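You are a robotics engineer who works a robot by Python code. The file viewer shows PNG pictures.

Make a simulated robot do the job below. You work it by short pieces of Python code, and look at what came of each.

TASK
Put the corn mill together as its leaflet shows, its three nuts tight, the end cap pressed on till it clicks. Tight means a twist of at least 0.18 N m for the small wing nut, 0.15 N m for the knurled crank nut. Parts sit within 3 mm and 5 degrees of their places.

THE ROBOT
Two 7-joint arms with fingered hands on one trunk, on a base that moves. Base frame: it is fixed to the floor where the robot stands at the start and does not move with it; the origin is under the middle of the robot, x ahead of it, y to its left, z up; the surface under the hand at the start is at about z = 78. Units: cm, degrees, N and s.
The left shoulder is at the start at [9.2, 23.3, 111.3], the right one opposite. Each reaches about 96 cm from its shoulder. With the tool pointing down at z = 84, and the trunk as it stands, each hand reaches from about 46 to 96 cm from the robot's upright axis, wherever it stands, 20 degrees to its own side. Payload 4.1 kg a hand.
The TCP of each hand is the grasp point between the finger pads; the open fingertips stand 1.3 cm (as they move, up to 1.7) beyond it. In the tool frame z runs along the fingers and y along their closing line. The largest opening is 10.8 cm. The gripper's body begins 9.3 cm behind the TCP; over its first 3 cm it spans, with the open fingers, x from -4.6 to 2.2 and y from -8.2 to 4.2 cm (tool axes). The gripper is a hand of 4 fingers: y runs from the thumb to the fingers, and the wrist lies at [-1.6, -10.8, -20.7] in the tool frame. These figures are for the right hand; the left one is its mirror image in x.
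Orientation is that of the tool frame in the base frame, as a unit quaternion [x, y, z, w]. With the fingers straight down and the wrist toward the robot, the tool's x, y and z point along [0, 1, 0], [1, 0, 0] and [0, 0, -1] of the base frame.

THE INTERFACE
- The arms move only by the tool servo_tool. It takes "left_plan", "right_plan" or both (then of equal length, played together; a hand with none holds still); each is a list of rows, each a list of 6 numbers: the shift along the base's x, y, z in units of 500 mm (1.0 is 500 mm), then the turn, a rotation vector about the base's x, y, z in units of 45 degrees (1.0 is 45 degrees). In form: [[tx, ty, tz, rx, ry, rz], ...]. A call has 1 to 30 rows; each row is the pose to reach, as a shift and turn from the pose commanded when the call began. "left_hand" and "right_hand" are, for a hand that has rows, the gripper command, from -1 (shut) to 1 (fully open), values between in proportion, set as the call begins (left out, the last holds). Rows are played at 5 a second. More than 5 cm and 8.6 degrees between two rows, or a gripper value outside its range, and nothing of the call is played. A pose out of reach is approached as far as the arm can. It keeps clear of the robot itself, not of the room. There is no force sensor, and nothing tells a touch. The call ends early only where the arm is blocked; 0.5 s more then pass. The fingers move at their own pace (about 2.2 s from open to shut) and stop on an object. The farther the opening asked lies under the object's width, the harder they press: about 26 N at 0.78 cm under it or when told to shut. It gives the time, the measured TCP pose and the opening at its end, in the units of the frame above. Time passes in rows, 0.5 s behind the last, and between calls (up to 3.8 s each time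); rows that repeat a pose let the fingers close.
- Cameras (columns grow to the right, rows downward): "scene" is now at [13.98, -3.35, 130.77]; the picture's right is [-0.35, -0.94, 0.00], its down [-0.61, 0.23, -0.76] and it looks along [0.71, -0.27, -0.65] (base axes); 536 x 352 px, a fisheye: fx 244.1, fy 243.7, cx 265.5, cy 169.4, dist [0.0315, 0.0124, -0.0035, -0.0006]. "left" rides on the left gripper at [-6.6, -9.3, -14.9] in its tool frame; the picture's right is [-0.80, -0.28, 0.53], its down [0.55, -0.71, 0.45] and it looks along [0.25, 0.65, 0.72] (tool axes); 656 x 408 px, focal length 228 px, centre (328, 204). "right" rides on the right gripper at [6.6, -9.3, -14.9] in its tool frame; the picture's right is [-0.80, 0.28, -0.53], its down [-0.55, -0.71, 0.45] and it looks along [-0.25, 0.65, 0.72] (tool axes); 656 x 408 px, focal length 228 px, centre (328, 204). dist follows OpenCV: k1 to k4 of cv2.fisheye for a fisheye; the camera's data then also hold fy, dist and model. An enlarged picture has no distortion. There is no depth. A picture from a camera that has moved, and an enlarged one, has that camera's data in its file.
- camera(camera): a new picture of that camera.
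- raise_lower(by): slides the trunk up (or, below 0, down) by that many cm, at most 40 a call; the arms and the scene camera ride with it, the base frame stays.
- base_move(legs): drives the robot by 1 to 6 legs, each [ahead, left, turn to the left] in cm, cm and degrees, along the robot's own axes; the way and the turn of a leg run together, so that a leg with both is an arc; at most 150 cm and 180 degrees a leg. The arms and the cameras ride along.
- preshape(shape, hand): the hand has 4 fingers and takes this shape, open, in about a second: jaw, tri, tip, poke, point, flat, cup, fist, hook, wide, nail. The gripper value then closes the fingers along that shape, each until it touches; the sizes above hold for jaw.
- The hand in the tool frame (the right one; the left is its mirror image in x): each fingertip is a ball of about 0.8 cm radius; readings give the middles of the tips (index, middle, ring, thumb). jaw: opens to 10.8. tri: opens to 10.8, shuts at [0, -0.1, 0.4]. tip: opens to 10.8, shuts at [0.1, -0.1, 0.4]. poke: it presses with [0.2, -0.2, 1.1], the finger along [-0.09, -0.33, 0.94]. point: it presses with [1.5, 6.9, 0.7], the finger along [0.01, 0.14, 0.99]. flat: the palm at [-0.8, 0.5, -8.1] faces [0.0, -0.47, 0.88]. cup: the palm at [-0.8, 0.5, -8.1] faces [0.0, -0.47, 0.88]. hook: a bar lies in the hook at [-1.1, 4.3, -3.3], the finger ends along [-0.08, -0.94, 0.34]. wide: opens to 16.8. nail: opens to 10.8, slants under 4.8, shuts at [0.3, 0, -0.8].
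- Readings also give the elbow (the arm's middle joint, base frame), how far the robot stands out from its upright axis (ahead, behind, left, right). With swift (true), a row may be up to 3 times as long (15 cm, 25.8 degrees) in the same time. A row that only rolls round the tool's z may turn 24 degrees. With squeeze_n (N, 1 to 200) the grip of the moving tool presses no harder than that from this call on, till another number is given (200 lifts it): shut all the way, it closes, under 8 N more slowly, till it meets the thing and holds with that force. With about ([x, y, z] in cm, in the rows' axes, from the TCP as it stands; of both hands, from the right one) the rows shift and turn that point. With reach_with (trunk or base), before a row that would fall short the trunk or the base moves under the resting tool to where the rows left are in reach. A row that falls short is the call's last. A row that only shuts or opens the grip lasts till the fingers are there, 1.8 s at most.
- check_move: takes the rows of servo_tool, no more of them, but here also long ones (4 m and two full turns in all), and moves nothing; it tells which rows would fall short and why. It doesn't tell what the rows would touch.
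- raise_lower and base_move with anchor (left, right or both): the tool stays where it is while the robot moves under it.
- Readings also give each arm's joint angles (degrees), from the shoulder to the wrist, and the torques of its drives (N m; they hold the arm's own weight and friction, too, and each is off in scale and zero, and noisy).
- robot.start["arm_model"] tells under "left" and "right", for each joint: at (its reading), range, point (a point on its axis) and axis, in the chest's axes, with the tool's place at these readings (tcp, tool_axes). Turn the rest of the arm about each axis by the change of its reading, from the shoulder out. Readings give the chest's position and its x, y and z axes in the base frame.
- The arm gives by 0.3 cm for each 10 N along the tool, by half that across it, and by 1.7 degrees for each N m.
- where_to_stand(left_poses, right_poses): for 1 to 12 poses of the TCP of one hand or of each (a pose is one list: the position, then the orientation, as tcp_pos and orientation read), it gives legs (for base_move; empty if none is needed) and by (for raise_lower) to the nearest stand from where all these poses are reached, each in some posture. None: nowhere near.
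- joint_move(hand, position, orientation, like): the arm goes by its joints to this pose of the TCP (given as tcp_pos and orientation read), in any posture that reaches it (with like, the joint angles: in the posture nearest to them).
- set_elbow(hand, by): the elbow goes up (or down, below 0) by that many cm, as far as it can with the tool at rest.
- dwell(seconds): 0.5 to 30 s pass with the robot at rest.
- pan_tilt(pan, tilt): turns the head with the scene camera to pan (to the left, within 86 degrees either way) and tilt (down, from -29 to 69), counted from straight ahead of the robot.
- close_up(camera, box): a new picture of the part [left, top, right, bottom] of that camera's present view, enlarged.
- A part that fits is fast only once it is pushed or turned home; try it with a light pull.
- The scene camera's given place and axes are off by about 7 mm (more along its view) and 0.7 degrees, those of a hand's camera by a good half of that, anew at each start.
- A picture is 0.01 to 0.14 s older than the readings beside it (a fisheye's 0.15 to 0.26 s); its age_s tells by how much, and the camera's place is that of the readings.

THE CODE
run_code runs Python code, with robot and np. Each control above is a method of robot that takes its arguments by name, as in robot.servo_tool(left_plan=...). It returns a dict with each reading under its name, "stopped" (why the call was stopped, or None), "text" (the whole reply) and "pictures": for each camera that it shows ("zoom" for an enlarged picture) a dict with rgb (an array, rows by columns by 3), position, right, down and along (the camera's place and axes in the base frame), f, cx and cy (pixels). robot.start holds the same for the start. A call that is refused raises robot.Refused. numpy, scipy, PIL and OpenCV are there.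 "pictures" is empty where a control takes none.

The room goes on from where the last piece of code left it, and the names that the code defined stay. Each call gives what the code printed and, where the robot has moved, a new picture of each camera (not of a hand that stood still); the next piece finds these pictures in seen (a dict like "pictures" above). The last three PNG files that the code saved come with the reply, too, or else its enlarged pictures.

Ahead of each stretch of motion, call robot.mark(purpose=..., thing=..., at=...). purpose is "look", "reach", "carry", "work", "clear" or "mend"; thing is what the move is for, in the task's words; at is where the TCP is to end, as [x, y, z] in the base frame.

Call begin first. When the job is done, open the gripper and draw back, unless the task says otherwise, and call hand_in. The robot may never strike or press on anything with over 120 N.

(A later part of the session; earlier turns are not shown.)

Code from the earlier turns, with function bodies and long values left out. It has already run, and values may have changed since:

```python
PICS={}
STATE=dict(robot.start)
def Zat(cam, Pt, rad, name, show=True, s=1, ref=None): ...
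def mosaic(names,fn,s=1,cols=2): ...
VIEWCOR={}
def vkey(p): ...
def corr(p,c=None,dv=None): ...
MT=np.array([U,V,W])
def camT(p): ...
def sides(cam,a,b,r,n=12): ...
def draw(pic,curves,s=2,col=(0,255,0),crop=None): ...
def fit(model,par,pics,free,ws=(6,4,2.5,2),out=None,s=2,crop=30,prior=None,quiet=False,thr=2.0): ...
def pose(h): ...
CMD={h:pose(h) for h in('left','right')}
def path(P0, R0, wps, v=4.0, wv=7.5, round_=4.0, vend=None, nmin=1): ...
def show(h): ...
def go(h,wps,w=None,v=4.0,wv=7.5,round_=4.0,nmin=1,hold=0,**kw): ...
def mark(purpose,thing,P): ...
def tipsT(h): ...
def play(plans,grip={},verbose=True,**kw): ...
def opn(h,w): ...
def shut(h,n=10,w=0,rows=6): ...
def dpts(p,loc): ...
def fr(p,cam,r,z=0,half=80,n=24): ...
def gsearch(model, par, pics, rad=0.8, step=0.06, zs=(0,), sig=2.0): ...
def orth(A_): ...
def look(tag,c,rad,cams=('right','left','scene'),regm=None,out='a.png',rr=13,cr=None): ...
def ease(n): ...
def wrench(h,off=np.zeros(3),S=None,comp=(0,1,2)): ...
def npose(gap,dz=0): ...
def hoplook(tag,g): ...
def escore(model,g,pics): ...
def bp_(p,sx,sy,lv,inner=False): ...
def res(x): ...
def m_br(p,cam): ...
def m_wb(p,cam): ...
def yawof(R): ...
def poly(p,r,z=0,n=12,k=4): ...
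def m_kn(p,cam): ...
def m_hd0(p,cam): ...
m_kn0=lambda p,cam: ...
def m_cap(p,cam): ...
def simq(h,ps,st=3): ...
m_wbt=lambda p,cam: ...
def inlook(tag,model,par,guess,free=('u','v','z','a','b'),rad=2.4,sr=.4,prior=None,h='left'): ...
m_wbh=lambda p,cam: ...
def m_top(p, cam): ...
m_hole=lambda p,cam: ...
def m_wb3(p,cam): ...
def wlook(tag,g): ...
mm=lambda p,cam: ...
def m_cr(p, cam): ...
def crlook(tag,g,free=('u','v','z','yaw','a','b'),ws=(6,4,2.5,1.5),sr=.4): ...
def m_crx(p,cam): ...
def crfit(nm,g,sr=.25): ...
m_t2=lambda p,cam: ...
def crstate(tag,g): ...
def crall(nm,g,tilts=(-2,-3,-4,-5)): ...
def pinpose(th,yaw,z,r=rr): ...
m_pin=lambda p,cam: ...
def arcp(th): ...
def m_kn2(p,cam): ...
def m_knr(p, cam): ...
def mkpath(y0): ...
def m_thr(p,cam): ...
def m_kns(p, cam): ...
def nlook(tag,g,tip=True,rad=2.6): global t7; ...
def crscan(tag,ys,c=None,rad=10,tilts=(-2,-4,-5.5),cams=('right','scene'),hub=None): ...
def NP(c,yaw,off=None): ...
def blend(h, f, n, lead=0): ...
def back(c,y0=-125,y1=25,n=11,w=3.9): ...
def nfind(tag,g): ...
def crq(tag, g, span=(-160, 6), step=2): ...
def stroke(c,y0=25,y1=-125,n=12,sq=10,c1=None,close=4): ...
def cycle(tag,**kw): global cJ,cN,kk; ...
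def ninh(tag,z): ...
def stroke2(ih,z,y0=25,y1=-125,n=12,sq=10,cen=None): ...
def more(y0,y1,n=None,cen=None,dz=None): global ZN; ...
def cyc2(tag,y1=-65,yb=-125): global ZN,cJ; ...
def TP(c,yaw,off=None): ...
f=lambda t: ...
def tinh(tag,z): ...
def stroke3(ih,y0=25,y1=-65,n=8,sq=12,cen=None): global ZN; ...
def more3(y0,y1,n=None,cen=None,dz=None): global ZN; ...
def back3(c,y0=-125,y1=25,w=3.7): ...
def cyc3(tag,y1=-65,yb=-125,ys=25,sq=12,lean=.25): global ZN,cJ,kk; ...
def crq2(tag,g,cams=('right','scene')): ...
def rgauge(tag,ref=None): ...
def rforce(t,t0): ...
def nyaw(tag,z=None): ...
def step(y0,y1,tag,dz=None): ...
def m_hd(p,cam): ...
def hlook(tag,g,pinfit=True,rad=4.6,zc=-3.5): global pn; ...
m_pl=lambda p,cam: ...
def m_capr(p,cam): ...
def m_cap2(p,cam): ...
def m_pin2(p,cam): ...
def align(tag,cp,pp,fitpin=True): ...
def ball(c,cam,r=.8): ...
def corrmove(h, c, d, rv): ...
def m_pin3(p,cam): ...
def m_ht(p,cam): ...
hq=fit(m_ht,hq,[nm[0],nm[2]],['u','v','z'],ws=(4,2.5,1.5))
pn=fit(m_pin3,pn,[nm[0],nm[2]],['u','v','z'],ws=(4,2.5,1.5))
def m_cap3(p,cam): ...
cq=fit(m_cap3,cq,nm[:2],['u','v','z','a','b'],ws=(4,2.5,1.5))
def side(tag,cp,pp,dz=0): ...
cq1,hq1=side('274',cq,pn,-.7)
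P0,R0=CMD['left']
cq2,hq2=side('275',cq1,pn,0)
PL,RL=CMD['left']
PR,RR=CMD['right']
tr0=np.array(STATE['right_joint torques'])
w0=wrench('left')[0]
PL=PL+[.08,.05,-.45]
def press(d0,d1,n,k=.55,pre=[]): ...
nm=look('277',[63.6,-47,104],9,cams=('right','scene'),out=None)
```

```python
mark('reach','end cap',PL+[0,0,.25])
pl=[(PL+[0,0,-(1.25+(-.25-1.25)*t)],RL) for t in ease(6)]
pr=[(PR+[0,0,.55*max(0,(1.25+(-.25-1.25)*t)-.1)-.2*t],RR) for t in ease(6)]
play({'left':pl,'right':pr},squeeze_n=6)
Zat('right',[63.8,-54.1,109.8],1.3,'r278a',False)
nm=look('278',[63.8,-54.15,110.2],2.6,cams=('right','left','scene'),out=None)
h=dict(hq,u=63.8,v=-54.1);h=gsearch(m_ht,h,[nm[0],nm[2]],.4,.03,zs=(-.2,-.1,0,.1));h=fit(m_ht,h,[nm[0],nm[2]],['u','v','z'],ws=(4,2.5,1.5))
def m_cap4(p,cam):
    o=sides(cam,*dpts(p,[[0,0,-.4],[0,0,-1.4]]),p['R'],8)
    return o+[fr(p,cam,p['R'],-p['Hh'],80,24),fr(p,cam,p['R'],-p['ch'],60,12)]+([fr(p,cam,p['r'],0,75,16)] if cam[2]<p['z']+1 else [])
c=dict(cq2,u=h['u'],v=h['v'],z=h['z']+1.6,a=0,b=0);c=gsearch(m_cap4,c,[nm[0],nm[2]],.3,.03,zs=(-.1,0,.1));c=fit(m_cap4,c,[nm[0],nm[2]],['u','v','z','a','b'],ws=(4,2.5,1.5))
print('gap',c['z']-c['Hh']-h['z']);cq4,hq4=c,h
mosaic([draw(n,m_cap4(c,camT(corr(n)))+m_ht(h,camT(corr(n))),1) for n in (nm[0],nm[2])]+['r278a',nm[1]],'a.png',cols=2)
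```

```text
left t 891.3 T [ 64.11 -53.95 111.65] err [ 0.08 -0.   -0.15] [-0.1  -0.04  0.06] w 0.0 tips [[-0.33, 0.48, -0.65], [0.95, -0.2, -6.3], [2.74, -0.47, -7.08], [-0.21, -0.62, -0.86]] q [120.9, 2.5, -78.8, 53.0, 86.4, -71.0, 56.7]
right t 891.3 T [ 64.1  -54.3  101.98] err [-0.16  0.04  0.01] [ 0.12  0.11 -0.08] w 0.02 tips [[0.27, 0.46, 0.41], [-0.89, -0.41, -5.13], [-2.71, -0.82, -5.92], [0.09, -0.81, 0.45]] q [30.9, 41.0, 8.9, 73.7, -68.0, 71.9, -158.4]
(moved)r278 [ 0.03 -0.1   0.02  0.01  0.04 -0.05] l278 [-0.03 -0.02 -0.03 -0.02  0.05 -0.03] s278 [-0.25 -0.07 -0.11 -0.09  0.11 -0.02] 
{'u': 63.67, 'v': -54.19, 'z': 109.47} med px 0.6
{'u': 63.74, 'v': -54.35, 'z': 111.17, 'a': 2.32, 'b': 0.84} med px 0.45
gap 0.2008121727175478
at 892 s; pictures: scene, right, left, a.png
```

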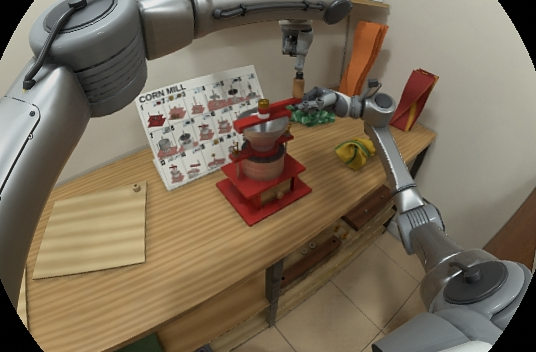

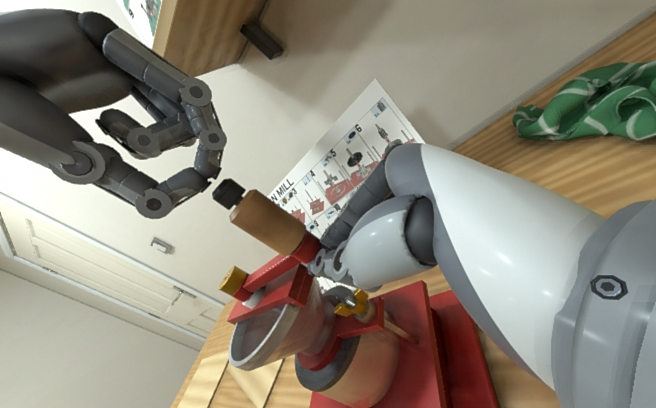

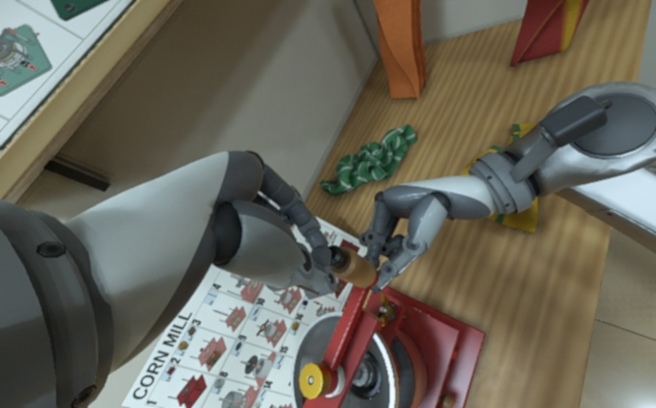

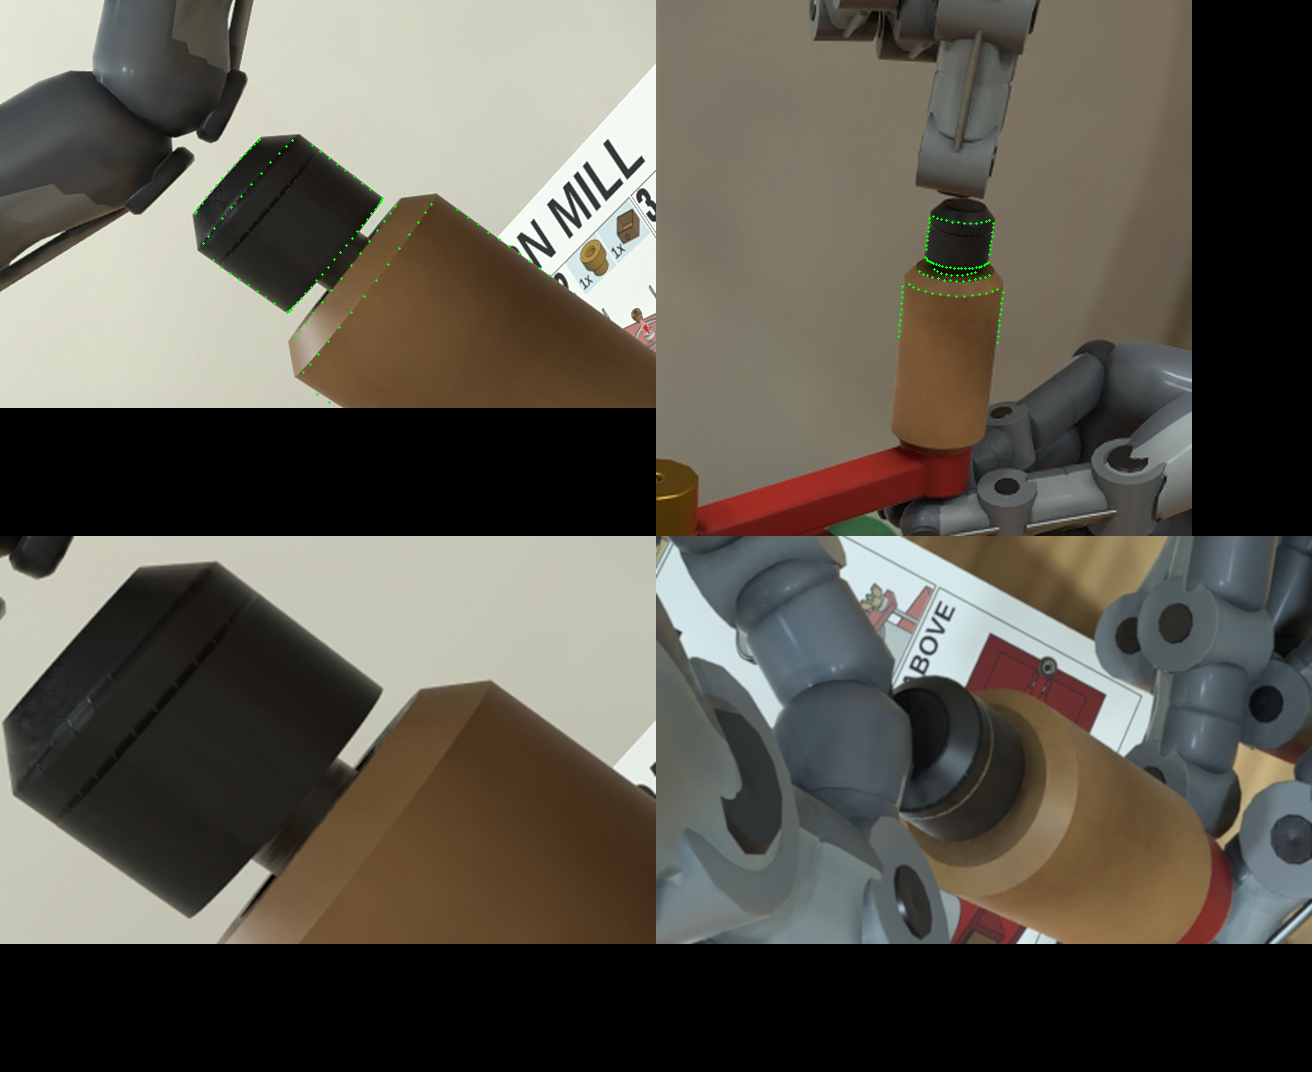

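```python
def gapfit(tag,c,h,dz=0):
    nm=look(tag,[h['u'],h['v'],110.2+dz],2.6,cams=('right','scene'),out=None)
    h=dict(h);h=gsearch(m_ht,h,nm,.3,.03,zs=(-.2,-.1,0,.1,.2));h=fit(m_ht,h,nm,['u','v','z','a','b'],ws=(4,2.5,1.5),prior={'a':(0,.5),'b':(0,.5)})
    c=dict(c,u=h['u'],v=h['v'],z=h['z']+1.7+dz);c=gsearch(m_cap4,c,nm,.3,.03,zs=(-.2,-.1,0,.1,.2));c=fit(m_cap4,c,nm,['u','v','z','a','b'],ws=(4,2.5,1.5))
    print('gap',round(c['z']-c['Hh']-h['z'],3));return c,h,[draw(n,m_cap4(c,camT(corr(n)))+m_ht(h,camT(corr(n))),1) for n in nm]
cq5,hq5,ims=gapfit('279',cq4,hq4)
Zat('right',[63.8,-54.1,109.8],1.3,'r279a',False)
mosaic(ims+['r278a','r279a'],'a.png',cols=2)
for n in ('275',):
    h=fit(m_ht,hq2,['r'+n,'s'+n],['u','v','z','a','b'],ws=(4,2.5,1.5),prior={'a':(0,.5),'b':(0,.5)});c=fit(m_cap4,cq2,['r'+n,'s'+n],['u','v','z','a','b'],ws=(4,2.5,1.5));print(n,c['z']-c['Hh']-h['z'])
```

```text
r279 [ 0.03 -0.1   0.03 -0.01  0.04 -0.03] s279 [-0.21 -0.08 -0.13 -0.1   0.07 -0.02] 
{'u': 63.67, 'v': -54.21, 'z': 109.45, 'a': -0.36, 'b': 0.43} med px 0.39
{'u': 63.74, 'v': -54.35, 'z': 111.16, 'a': 1.54, 'b': 0.87} med px 0.45
gap 0.21
{'u': 63.86, 'v': -54.11, 'z': 109.5, 'a': -0.56, 'b': 0.55} med px 0.35
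{'u': 63.92, 'v': -54.19, 'z': 111.34, 'a': -0.69, 'b': 0.84} med px 0.38
275 0.33924191477709087
at 897 s; pictures: a.png
```

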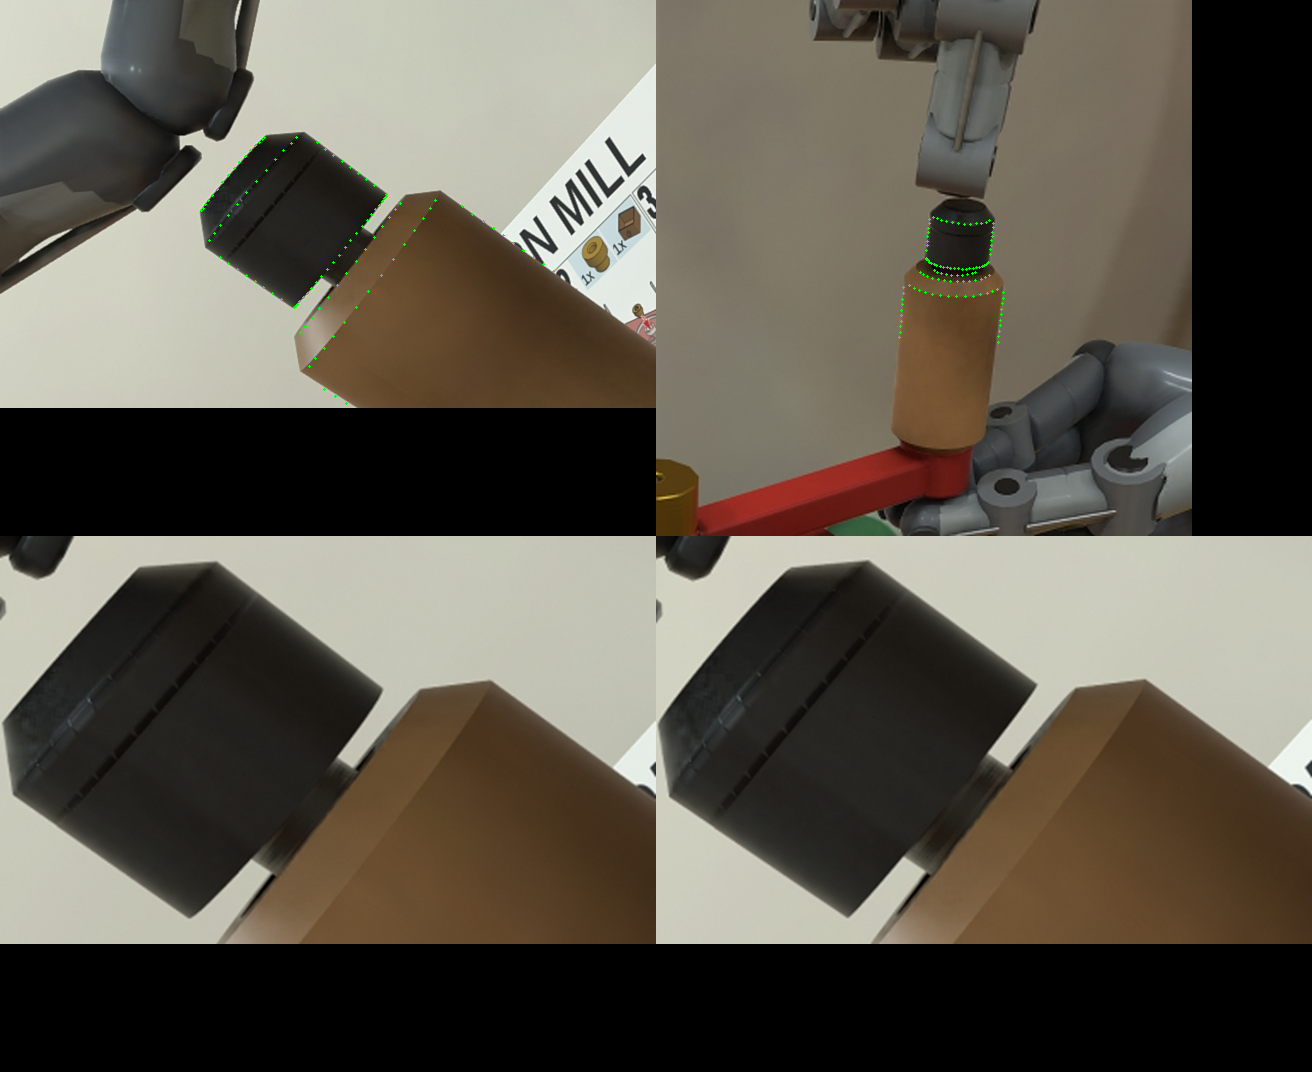

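```python
Pr,Rr=CMD['right'];Pg=np.array([63.78,-54.55,106.0]);mark('reach','wooden handle',Pg)
pr=[(Pr+[0,0,-.1],Rr)]*5+path(Pr+[0,0,-.1],Rr,[(np.array([63.8,-54.55,102.6]),Rr),(Pg,Rr)],1.2,5,round_=.4)
Pl,Rl=CMD['left'];pl=path(Pl,Rl,[(np.array([63.85,-54.13,111.8]),Rl)],.2,5)
play({'right':pr,'left':pl},{'right':4.6,'left':2.9},squeeze_n=8)
nm=look('280',[63.7,-54.2,107.5],5,cams=('right','left','scene'))
print(tipsT('right'))
```

```text
right t 900.3 T [ 63.6  -54.47 106.1 ] err [-0.18  0.08  0.1 ] [ 0.12  0.11 -0.08] w 4.67 tips [[-0.02, 3.13, 0.4], [-0.89, -0.41, -5.13], [-2.71, -0.82, -5.92], [-0.27, -3.15, 0.28]] q [33.1, 43.6, 9.0, 75.2, -67.5, 71.9, -154.0]
left t 900.3 T [ 63.92 -54.1  111.67] err [ 0.07  0.03 -0.13] [-0.1  -0.04 -0.05] w 2.75 tips [[-0.15, 2.18, -0.64], [0.87, -0.39, -5.07], [2.75, -0.74, -6.04], [-0.02, -2.27, -0.92]] q [121.0, 2.2, -78.7, 52.9, 86.4, -71.0, 56.9]
r280 [ 0.06 -0.07  0.08  0.03  0.1  -0.03] l280 [-0.01 -0.06 -0.06 -0.02 -0.02 -0.01] s280 [-0.24 -0.08 -0.12 -0.09  0.1  -0.02] 
[[ 66.75 -54.52 106.04]
 [ 62.46 -59.55 105.65]
 [ 61.92 -60.42 103.91]
 [ 60.52 -53.77 105.81]]
at 900 s; pictures: scene, right, left, a.png
```

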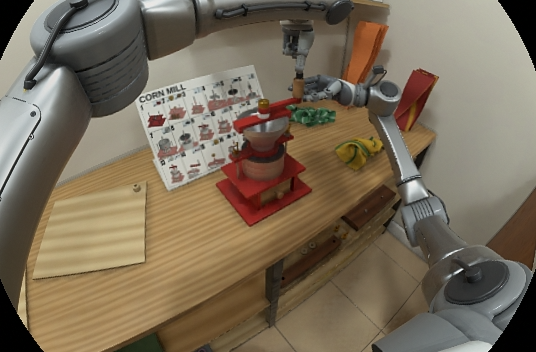

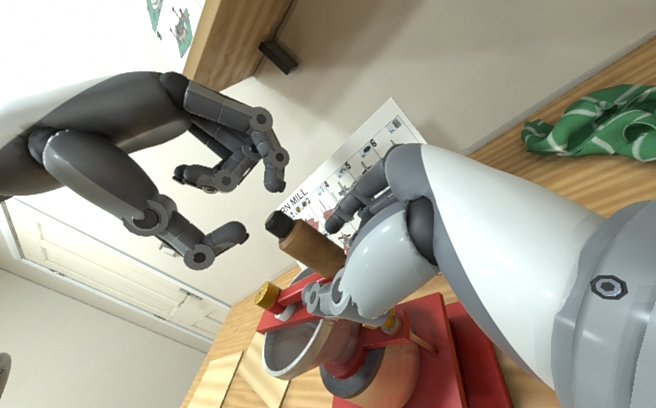

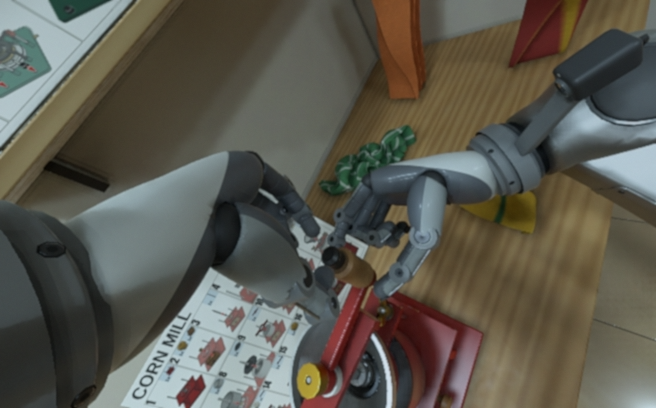

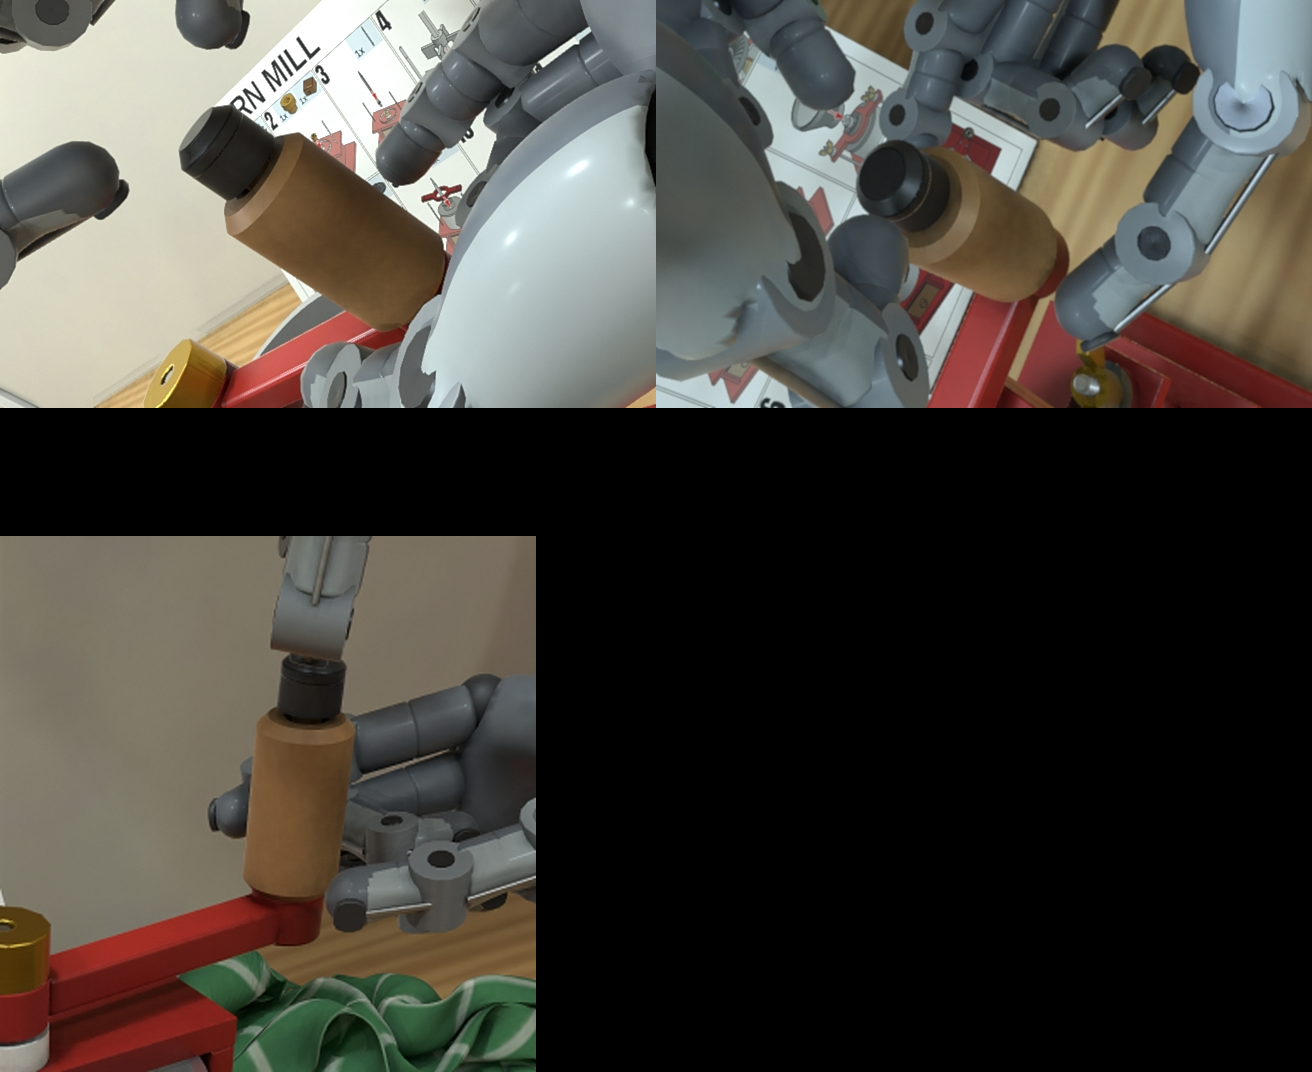

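```python
Pl,Rl=CMD['left'];Pg=np.array([63.8,-54.15,109.92]);mark('reach','end cap',Pg)
pl=[(Pl,Rl)]*2+path(Pl,Rl,[(Pg,Rl)],.6,5)
play({'left':pl,'right':[CMD['right']]*(len(pl)+1)},{'right':0},squeeze_n=8)
cq6,hq6,ims=gapfit('281',cq5,hq5)
Zat('left',[63.7,-54.2,110.3],2.6,'l281',False);mosaic(ims+['l281'],'a.png',cols=2);print(tipsT('left'),tipsT('right'))
```

```text
left t 903.6 T [ 63.83 -54.27 109.91] err [ 0.03 -0.12 -0.01] [-0.1  -0.04 -0.05] w 2.75 tips [[-0.15, 2.18, -0.64], [0.87, -0.39, -5.07], [2.75, -0.74, -6.04], [-0.02, -2.27, -0.92]] q [119.5, 2.6, -79.5, 55.6, 84.7, -70.1, 59.1]
right t 903.6 T [ 63.58 -54.48 106.11] err [-0.2   0.07  0.11] [ 0.12  0.11 -0.08] w 2.42 tips [[0.0, 1.79, 0.41], [-0.87, -0.33, -6.27], [-2.73, -0.36, -7.06], [-0.14, -1.97, 0.28]] q [33.1, 43.6, 9.0, 75.2, -67.5, 71.9, -154.0]
r281 [ 0.02 -0.09  0.09  0.01  0.15 -0.03] s281 [-0.25 -0.06 -0.11 -0.08  0.1  -0.02] 
{'u': 63.64, 'v': -54.23, 'z': 109.5, 'a': -0.38, 'b': 0.81} med px 0.26
{'u': 63.55, 'v': -54.44, 'z': 111.01, 'a': 1.87, 'b': -1.03} med px 0.16
gap 0.011
[[ 65.44 -55.74 110.56]
 [ 63.98 -53.39 114.99]
 [ 64.86 -51.71 115.99]
 [ 62.02 -52.89 110.81]] [[ 65.41 -54.33 106.07]
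 [ 62.36 -60.69 105.78]
 [ 62.2  -61.62 103.99]
 [ 61.67 -53.94 105.95]]
at 904 s; pictures: scene, right, left, a.png
```

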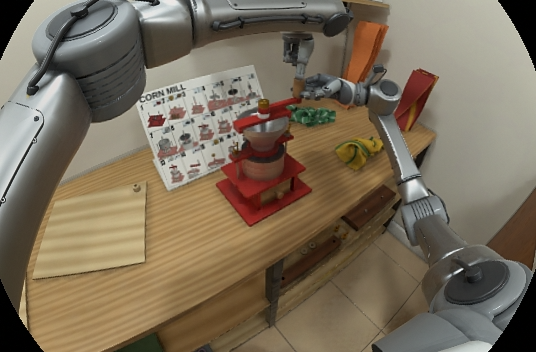

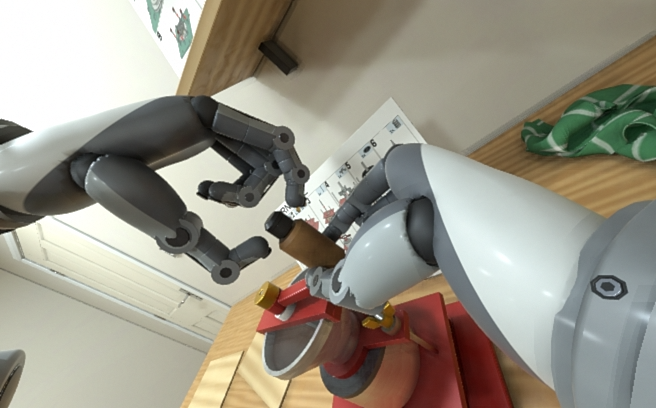

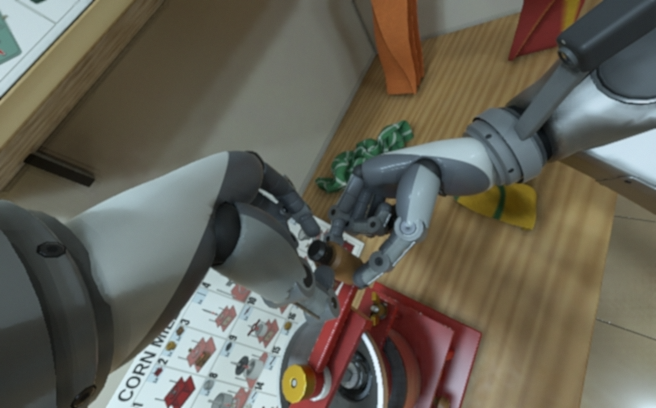

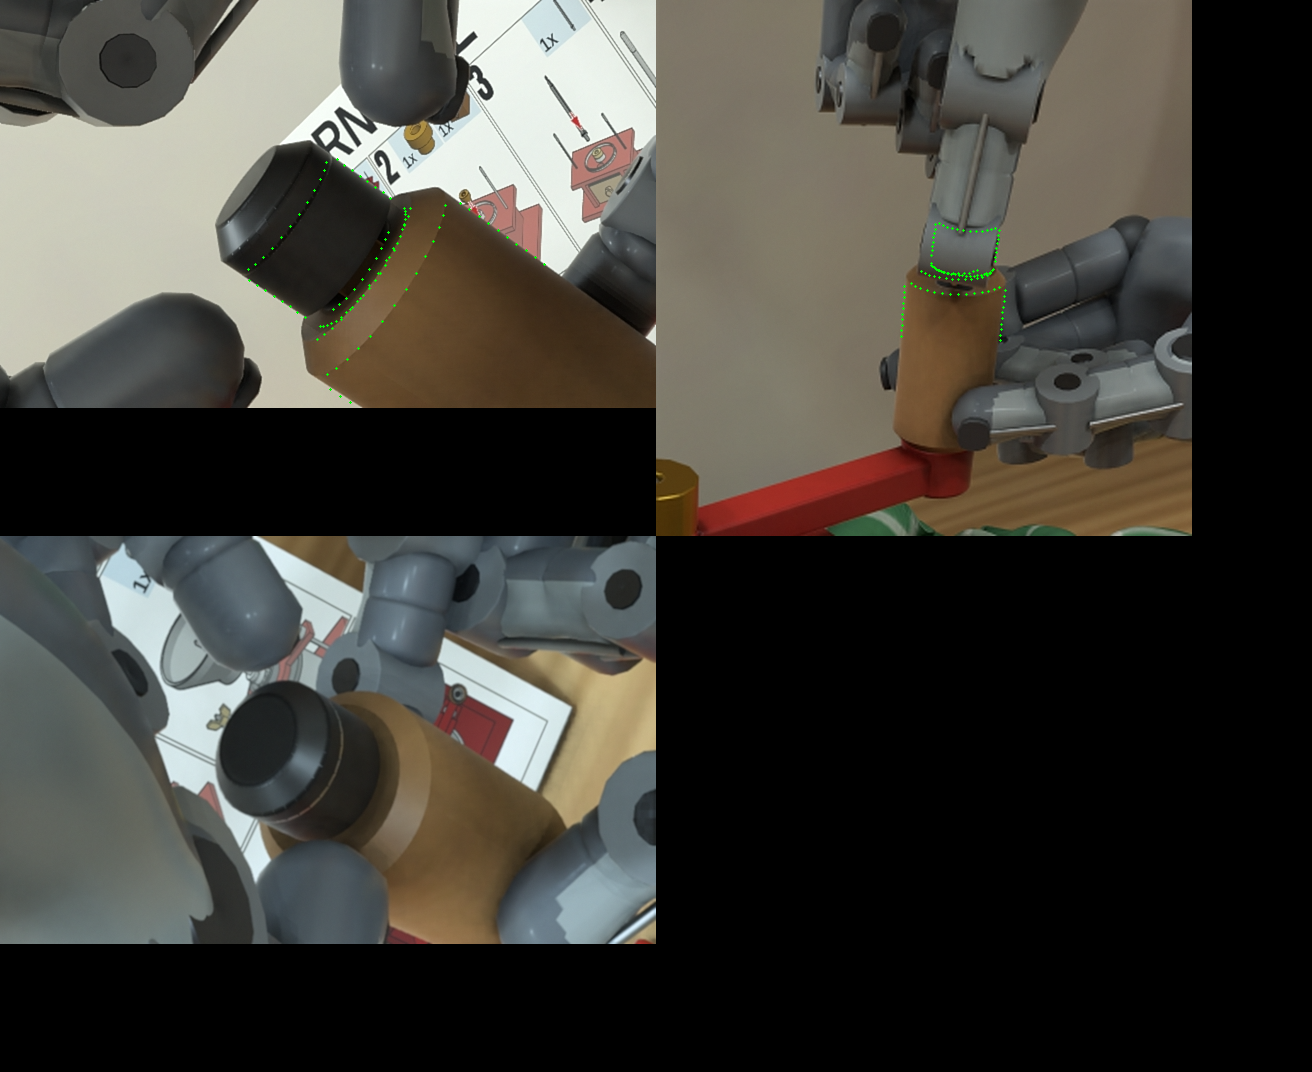

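```python
Pl,Rl=CMD['left'];mark('work','end cap',Pl+[0,0,.4])
shut('left',7,0,rows=1)
Zat('right',[63.65,-54.25,110.2],1.9,'r282a',False);w0=wrench('left')[0];tr0=np.array(STATE['right_joint torques']);tl0=np.array(STATE['left_joint torques'])
go('left',[(Pl+[0,0,.4],Rl)],v=.15)
print('left F',wrench('left')[0]-w0,'right F',rforce(np.array(STATE['right_joint torques']),tr0));show('right')
Zat('right',[63.65,-54.25,110.2],1.9,'r282b',False)
mosaic(['r282a','r282b'],'a.png',cols=2)
```

```text
left t 904.7 T [ 63.85 -54.27 109.9 ] err [ 0.05 -0.12 -0.02] [ 0.06 -0.06 -0.05] w 1.34 tips [[-0.29, 1.41, -0.78], [0.9, -0.34, -5.41], [2.7, -0.64, -6.14], [-0.11, -1.54, -0.89]] q [119.5, 2.5, -79.5, 55.5, 84.8, -70.1, 59.1]
left t 906.4 T [ 63.8  -54.14 110.3 ] err [ 0.    0.01 -0.02] [ 0.06 -0.06 -0.05] w 1.38 tips [[-0.24, 1.38, -0.75], [0.94, -0.24, -6.39], [2.76, -0.48, -7.08], [-0.11, -1.54, -0.89]] q [119.7, 2.6, -79.2, 55.2, 84.9, -70.3, 58.7]
left F [-0.15  0.08  0.33] right F [ 0.09 -0.34 -0.1 ]
right t 906.4 T [ 63.59 -54.47 106.1 ] err [-0.19  0.08  0.1 ] [ 0.12  0.11 -0.08] w 2.51 tips [[0.0, 1.79, 0.41], [-0.87, -0.33, -6.27], [-2.73, -0.36, -7.06], [-0.16, -1.93, 0.2]] q [33.1, 43.6, 9.0, 75.2, -67.5, 71.9, -154.0]
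at 906 s; pictures: scene, left, a.png
```

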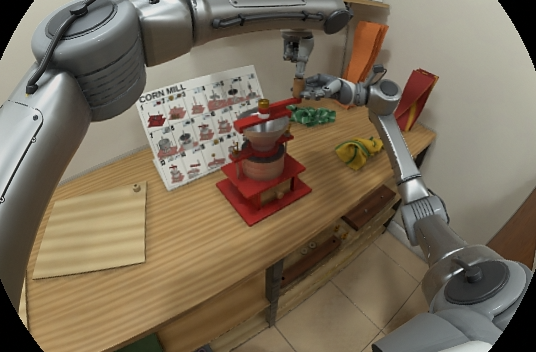

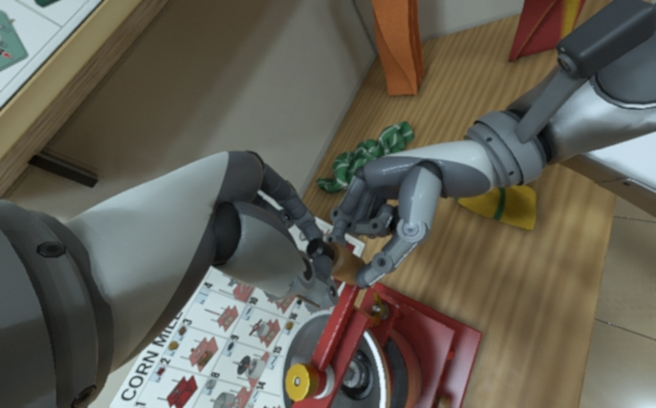

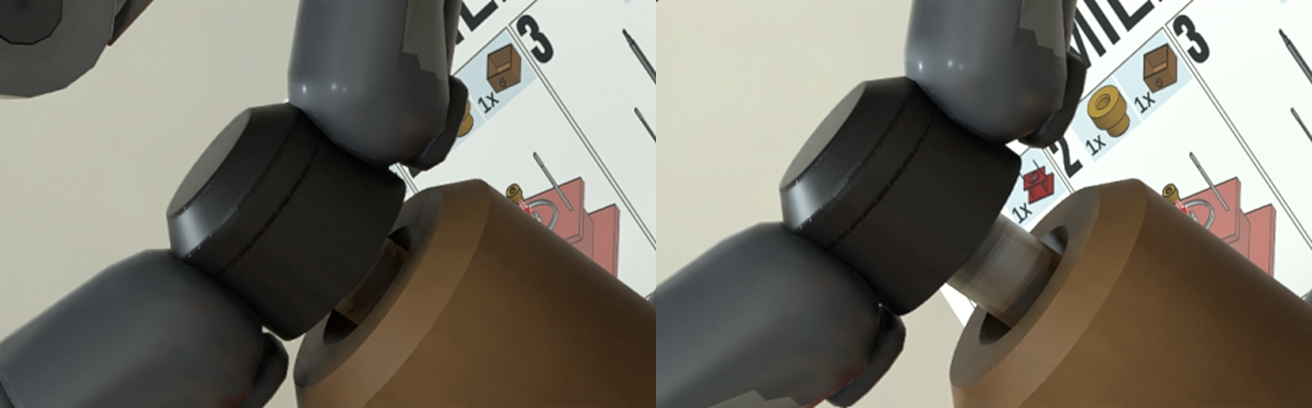

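```python
Pl,Rl=CMD['left'];Pr,Rr=CMD['right'];mark('mend','end cap',Pl+[0,0,1.9])
go('left',[(Pl+[0,0,1.9],Rl)],v=.6)
Pg=Pr+[0.0,0,-2.45]
play({'right':[(Pr,Rr)]*3+path(Pr,Rr,[(Pg,Rr)],.9,5)},{'right':3.7})
nm=look('283',[63.7,-54.2,104],3,cams=('right','left','scene'),out=None)
tp=tipsT('right');print(tp)
def m_boss(p,cam): return sides(cam,*dpts(p,[[0,0,.15],[0,0,1.2]]),1.0,8)+[fr(p,cam,1.0,0,80,14)]
bs=dict(u=63.7,v=-54.2,z=103.06)
mosaic([draw(n,[ball(tp[0],camT(corr(n))),ball(tp[3],camT(corr(n)))]+m_boss(bs,camT(corr(n))),1) for n in nm],'a.png',cols=2)
```

```text
left t 907.9 T [ 63.79 -54.24 112.25] err [-0.01 -0.09  0.03] [ 0.06 -0.06 -0.05] w 1.38 tips [[-0.24, 1.38, -0.75], [0.94, -0.24, -6.39], [2.76, -0.48, -7.08], [-0.11, -1.54, -0.89]] q [121.0, 1.9, -77.7, 52.0, 86.0, -71.7, 56.2]
right t 910.9 T [ 63.64 -54.63 103.55] err [-0.14 -0.08  0.  ] [ 0.12  0.11 -0.08] w 3.87 tips [[-0.01, 2.61, 0.45], [-0.98, -0.51, -5.21], [-2.67, -0.8, -6.0], [-0.18, -2.63, 0.36]] q [31.2, 42.3, 9.0, 74.7, -67.4, 71.9, -156.7]
r283 [ 0.01 -0.11  0.01 -0.04  0.03 -0.03] l283 [ 0.02 -0.01 -0.03 -0.03  0.05 -0.04] s283 [-0.25 -0.05 -0.11 -0.08  0.1  -0.02] 
[[ 66.29 -54.55 103.5 ]
 [ 62.39 -59.78 103.02]
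 [ 61.97 -60.66 101.4 ]
 [ 61.08 -53.92 103.35]]
at 911 s; pictures: scene, right, left, a.png
```

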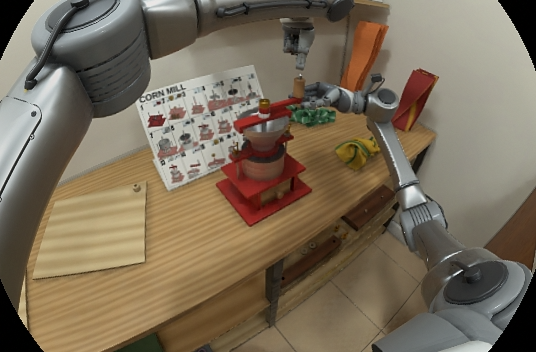

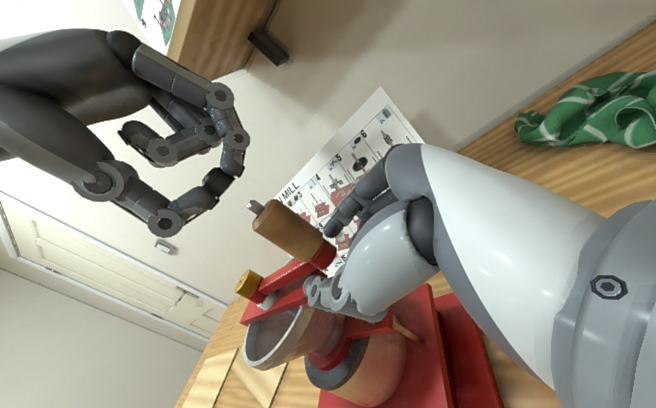

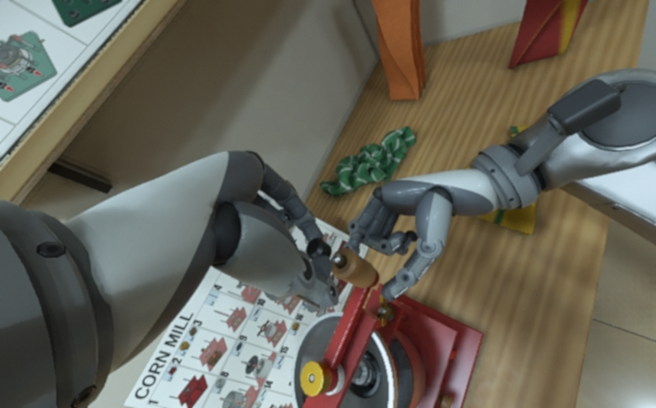

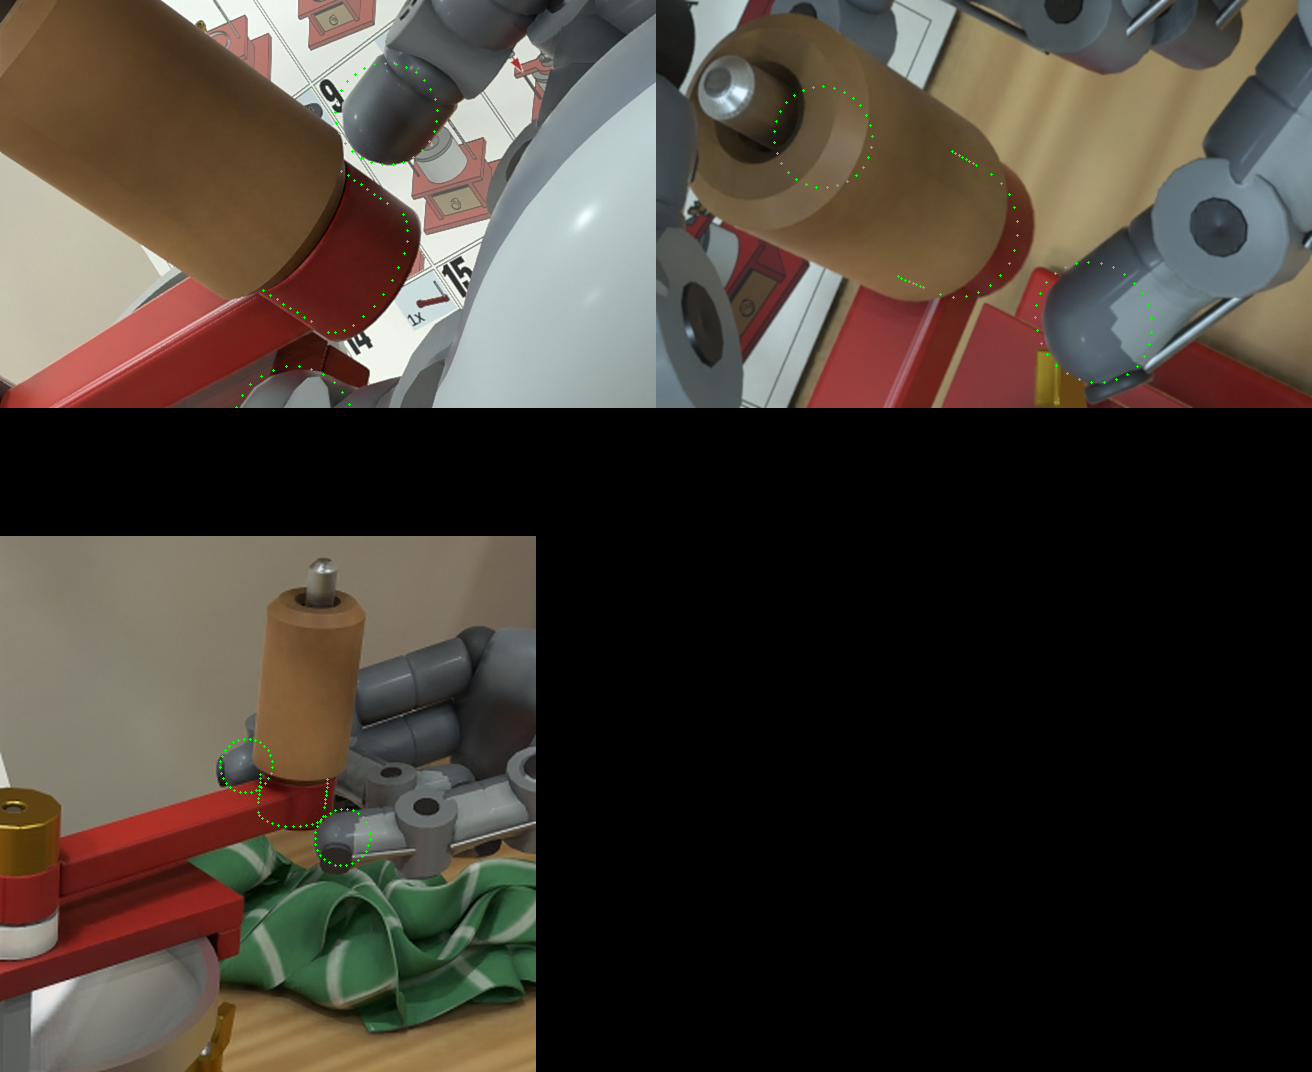

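```python
shut('right',20,0,rows=1)
Pm,Rm=pose('left');c0=Pm+MT@(Rm@np.array([-.17,.1,-1.35]))
cq7=dict(cq,u=c0[0],v=c0[1],z=c0[2],a=0,b=0,py=-38,rb=.52)
def align2(tag,cp,pp):
    c=[pp['u'],pp['v'],(cp['z']+pp['z'])/2-.4]
    nm=look(tag,c,2.3,cams=('right','left','scene'),out=None)
    pp=gsearch(m_pin3,pp,[nm[0],nm[2]],.35,.025,zs=(-.2,-.1,0,.1,.2));pp=fit(m_pin3,pp,[nm[0],nm[2]],['u','v','z'],ws=(4,2.5,1.5))
    pl=gsearch(m_pin2,pp,[nm[1]],.2,.025);pl=fit(m_pin2,pl,[nm[1]],['u','v'],ws=(4,2.5,1.5))
    d=np.array([pp['u']-pl['u'],pp['v']-pl['v'],0]);P=PICS[nm[1]];Rc=orth(np.array([P['right'],P['down'],P['along']]).T)
    VIEWCOR[vkey(P)]=VIEWCOR[vkey(P)]+np.r_[Rc.T@(MT.T@d),0,0,0]
    cp=dict(cp);cp['ref']=dict(cp);cp=gsearch(m_cap2,cp,nm[:2],.3,.03,zs=(-.2,-.1,0,.1,.2));cp=fit(m_cap2,cp,nm[:2],['u','v','z','a','b'],ws=(6,4,2.5,1.5))
    b=dpts(cp,[[0,0,-cp['Hh']]])[0];print('cap bottom',b,'minus pin top',b-[pp['u'],pp['v'],pp['z']])
    mosaic([draw(n,m_cap2(cp,camT(corr(n)))+(m_pin2 if n[0]=='l' else m_pin3)(pp,camT(corr(n))),1) for n in nm],'a.png',cols=2)
    return cp,pp
cq7,pn=align2('284',cq7,dict(pn,u=63.68,v=-54.3,z=110.58,a=0,b=0));print(tipsT('right'))
```

```text
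right t 912.4 T [ 63.64 -54.61 103.53] err [-0.14 -0.06 -0.02] [ 0.12  0.11 -0.08] w 2.02 tips [[0.13, 1.59, 0.38], [-0.92, -0.41, -5.5], [-2.67, -0.72, -6.2], [-0.07, -1.61, 0.3]] q [31.2, 42.3, 9.0, 74.7, -67.4, 71.9, -156.7]
(moved)r284 [ 0.01 -0.09 -0.02 -0.02  0.05 -0.03] l284 [-0.12  0.02  0.35 -0.34  0.32 -0.32] s284 [-0.17 -0.05 -0.13 -0.07  0.04 -0.02] 
{'u': 63.61, 'v': -54.46, 'z': 110.51} med px 0.37
{'u': 63.4, 'v': -54.27} med px 0.24
{'u': 63.92, 'v': -54.48, 'z': 113.66, 'a': 1.86, 'b': -0.72} med px 0.38
cap bottom [ 63.94 -54.43 112.17] minus pin top [0.33 0.03 1.66]
[[ 65.27 -54.44 103.62]
 [ 62.45 -60.05 103.08]
 [ 62.02 -60.84 101.4 ]
 [ 62.09 -54.09 103.44]]
at 913 s; pictures: scene, right, a.png
```

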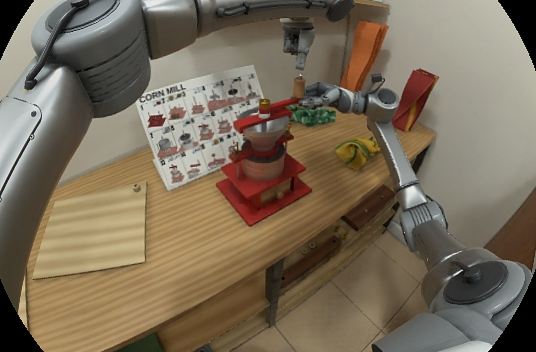

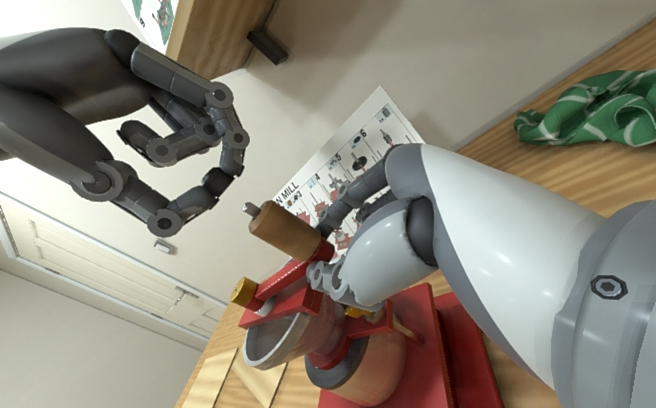

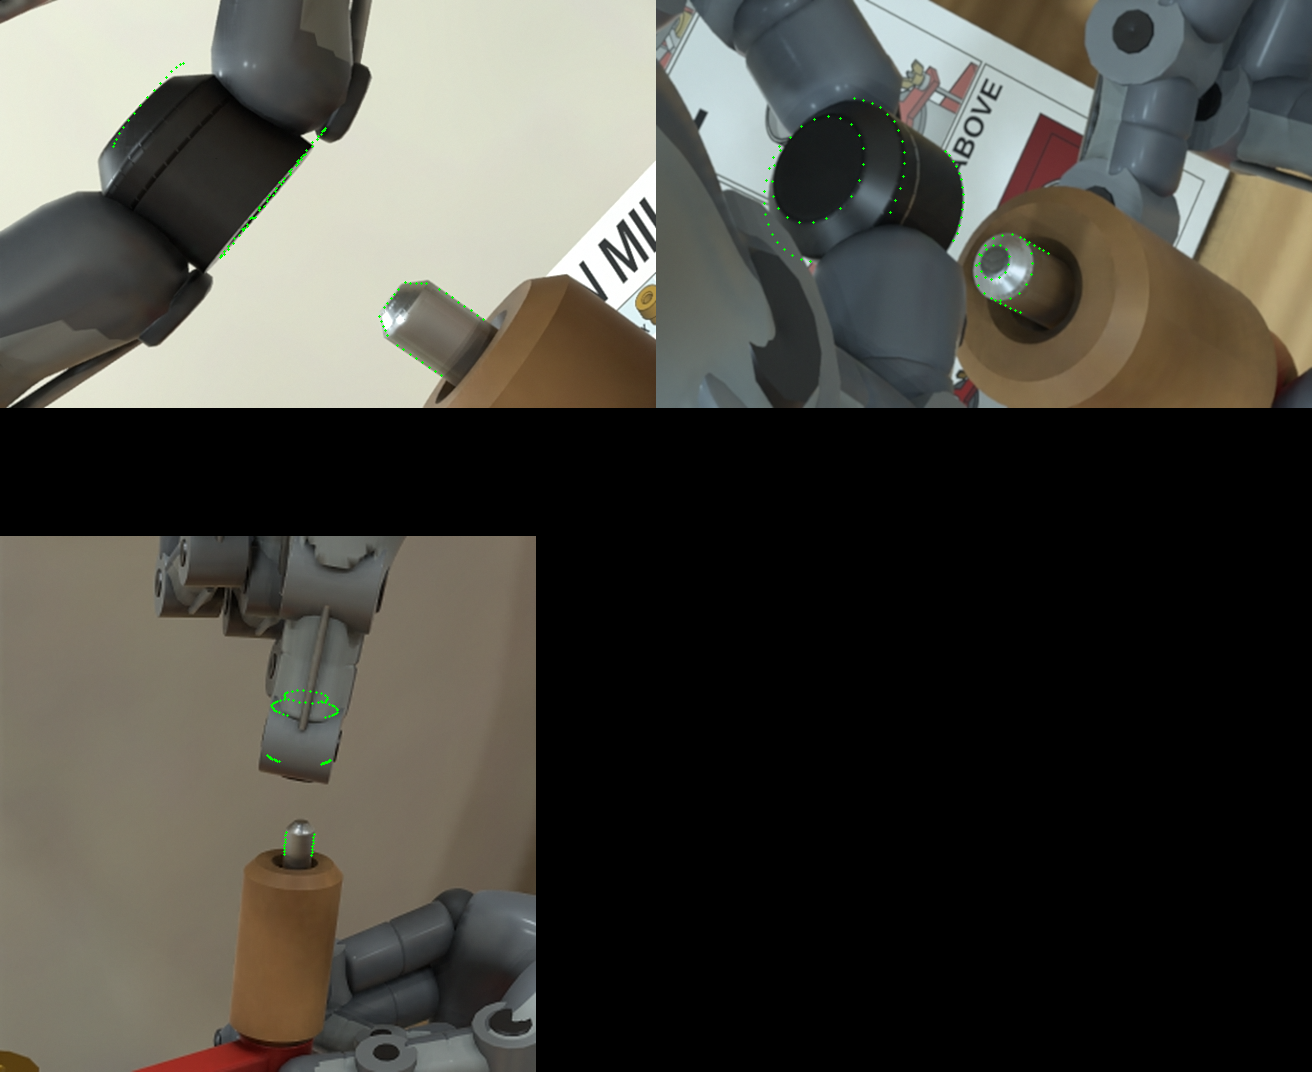

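```python
nm=look('285',[63.6,-47,103],9,cams=('right','left','scene'),out=None)
mosaic(nm+['s277'],'a.png',cols=2)
print(rforce(np.array(STATE['right_joint torques']),tr0))
```

```text
r285 [-0.03 -0.06 -0.06 -0.05  0.2   0.02] l285 [ 0.01  0.54  0.63  0.04  0.01 -0.82] s285 [-0.15 -0.05 -0.13 -0.07  0.03 -0.03] 
[ 0.27 -0.49  0.6 ]
at 913 s; pictures: a.png
```

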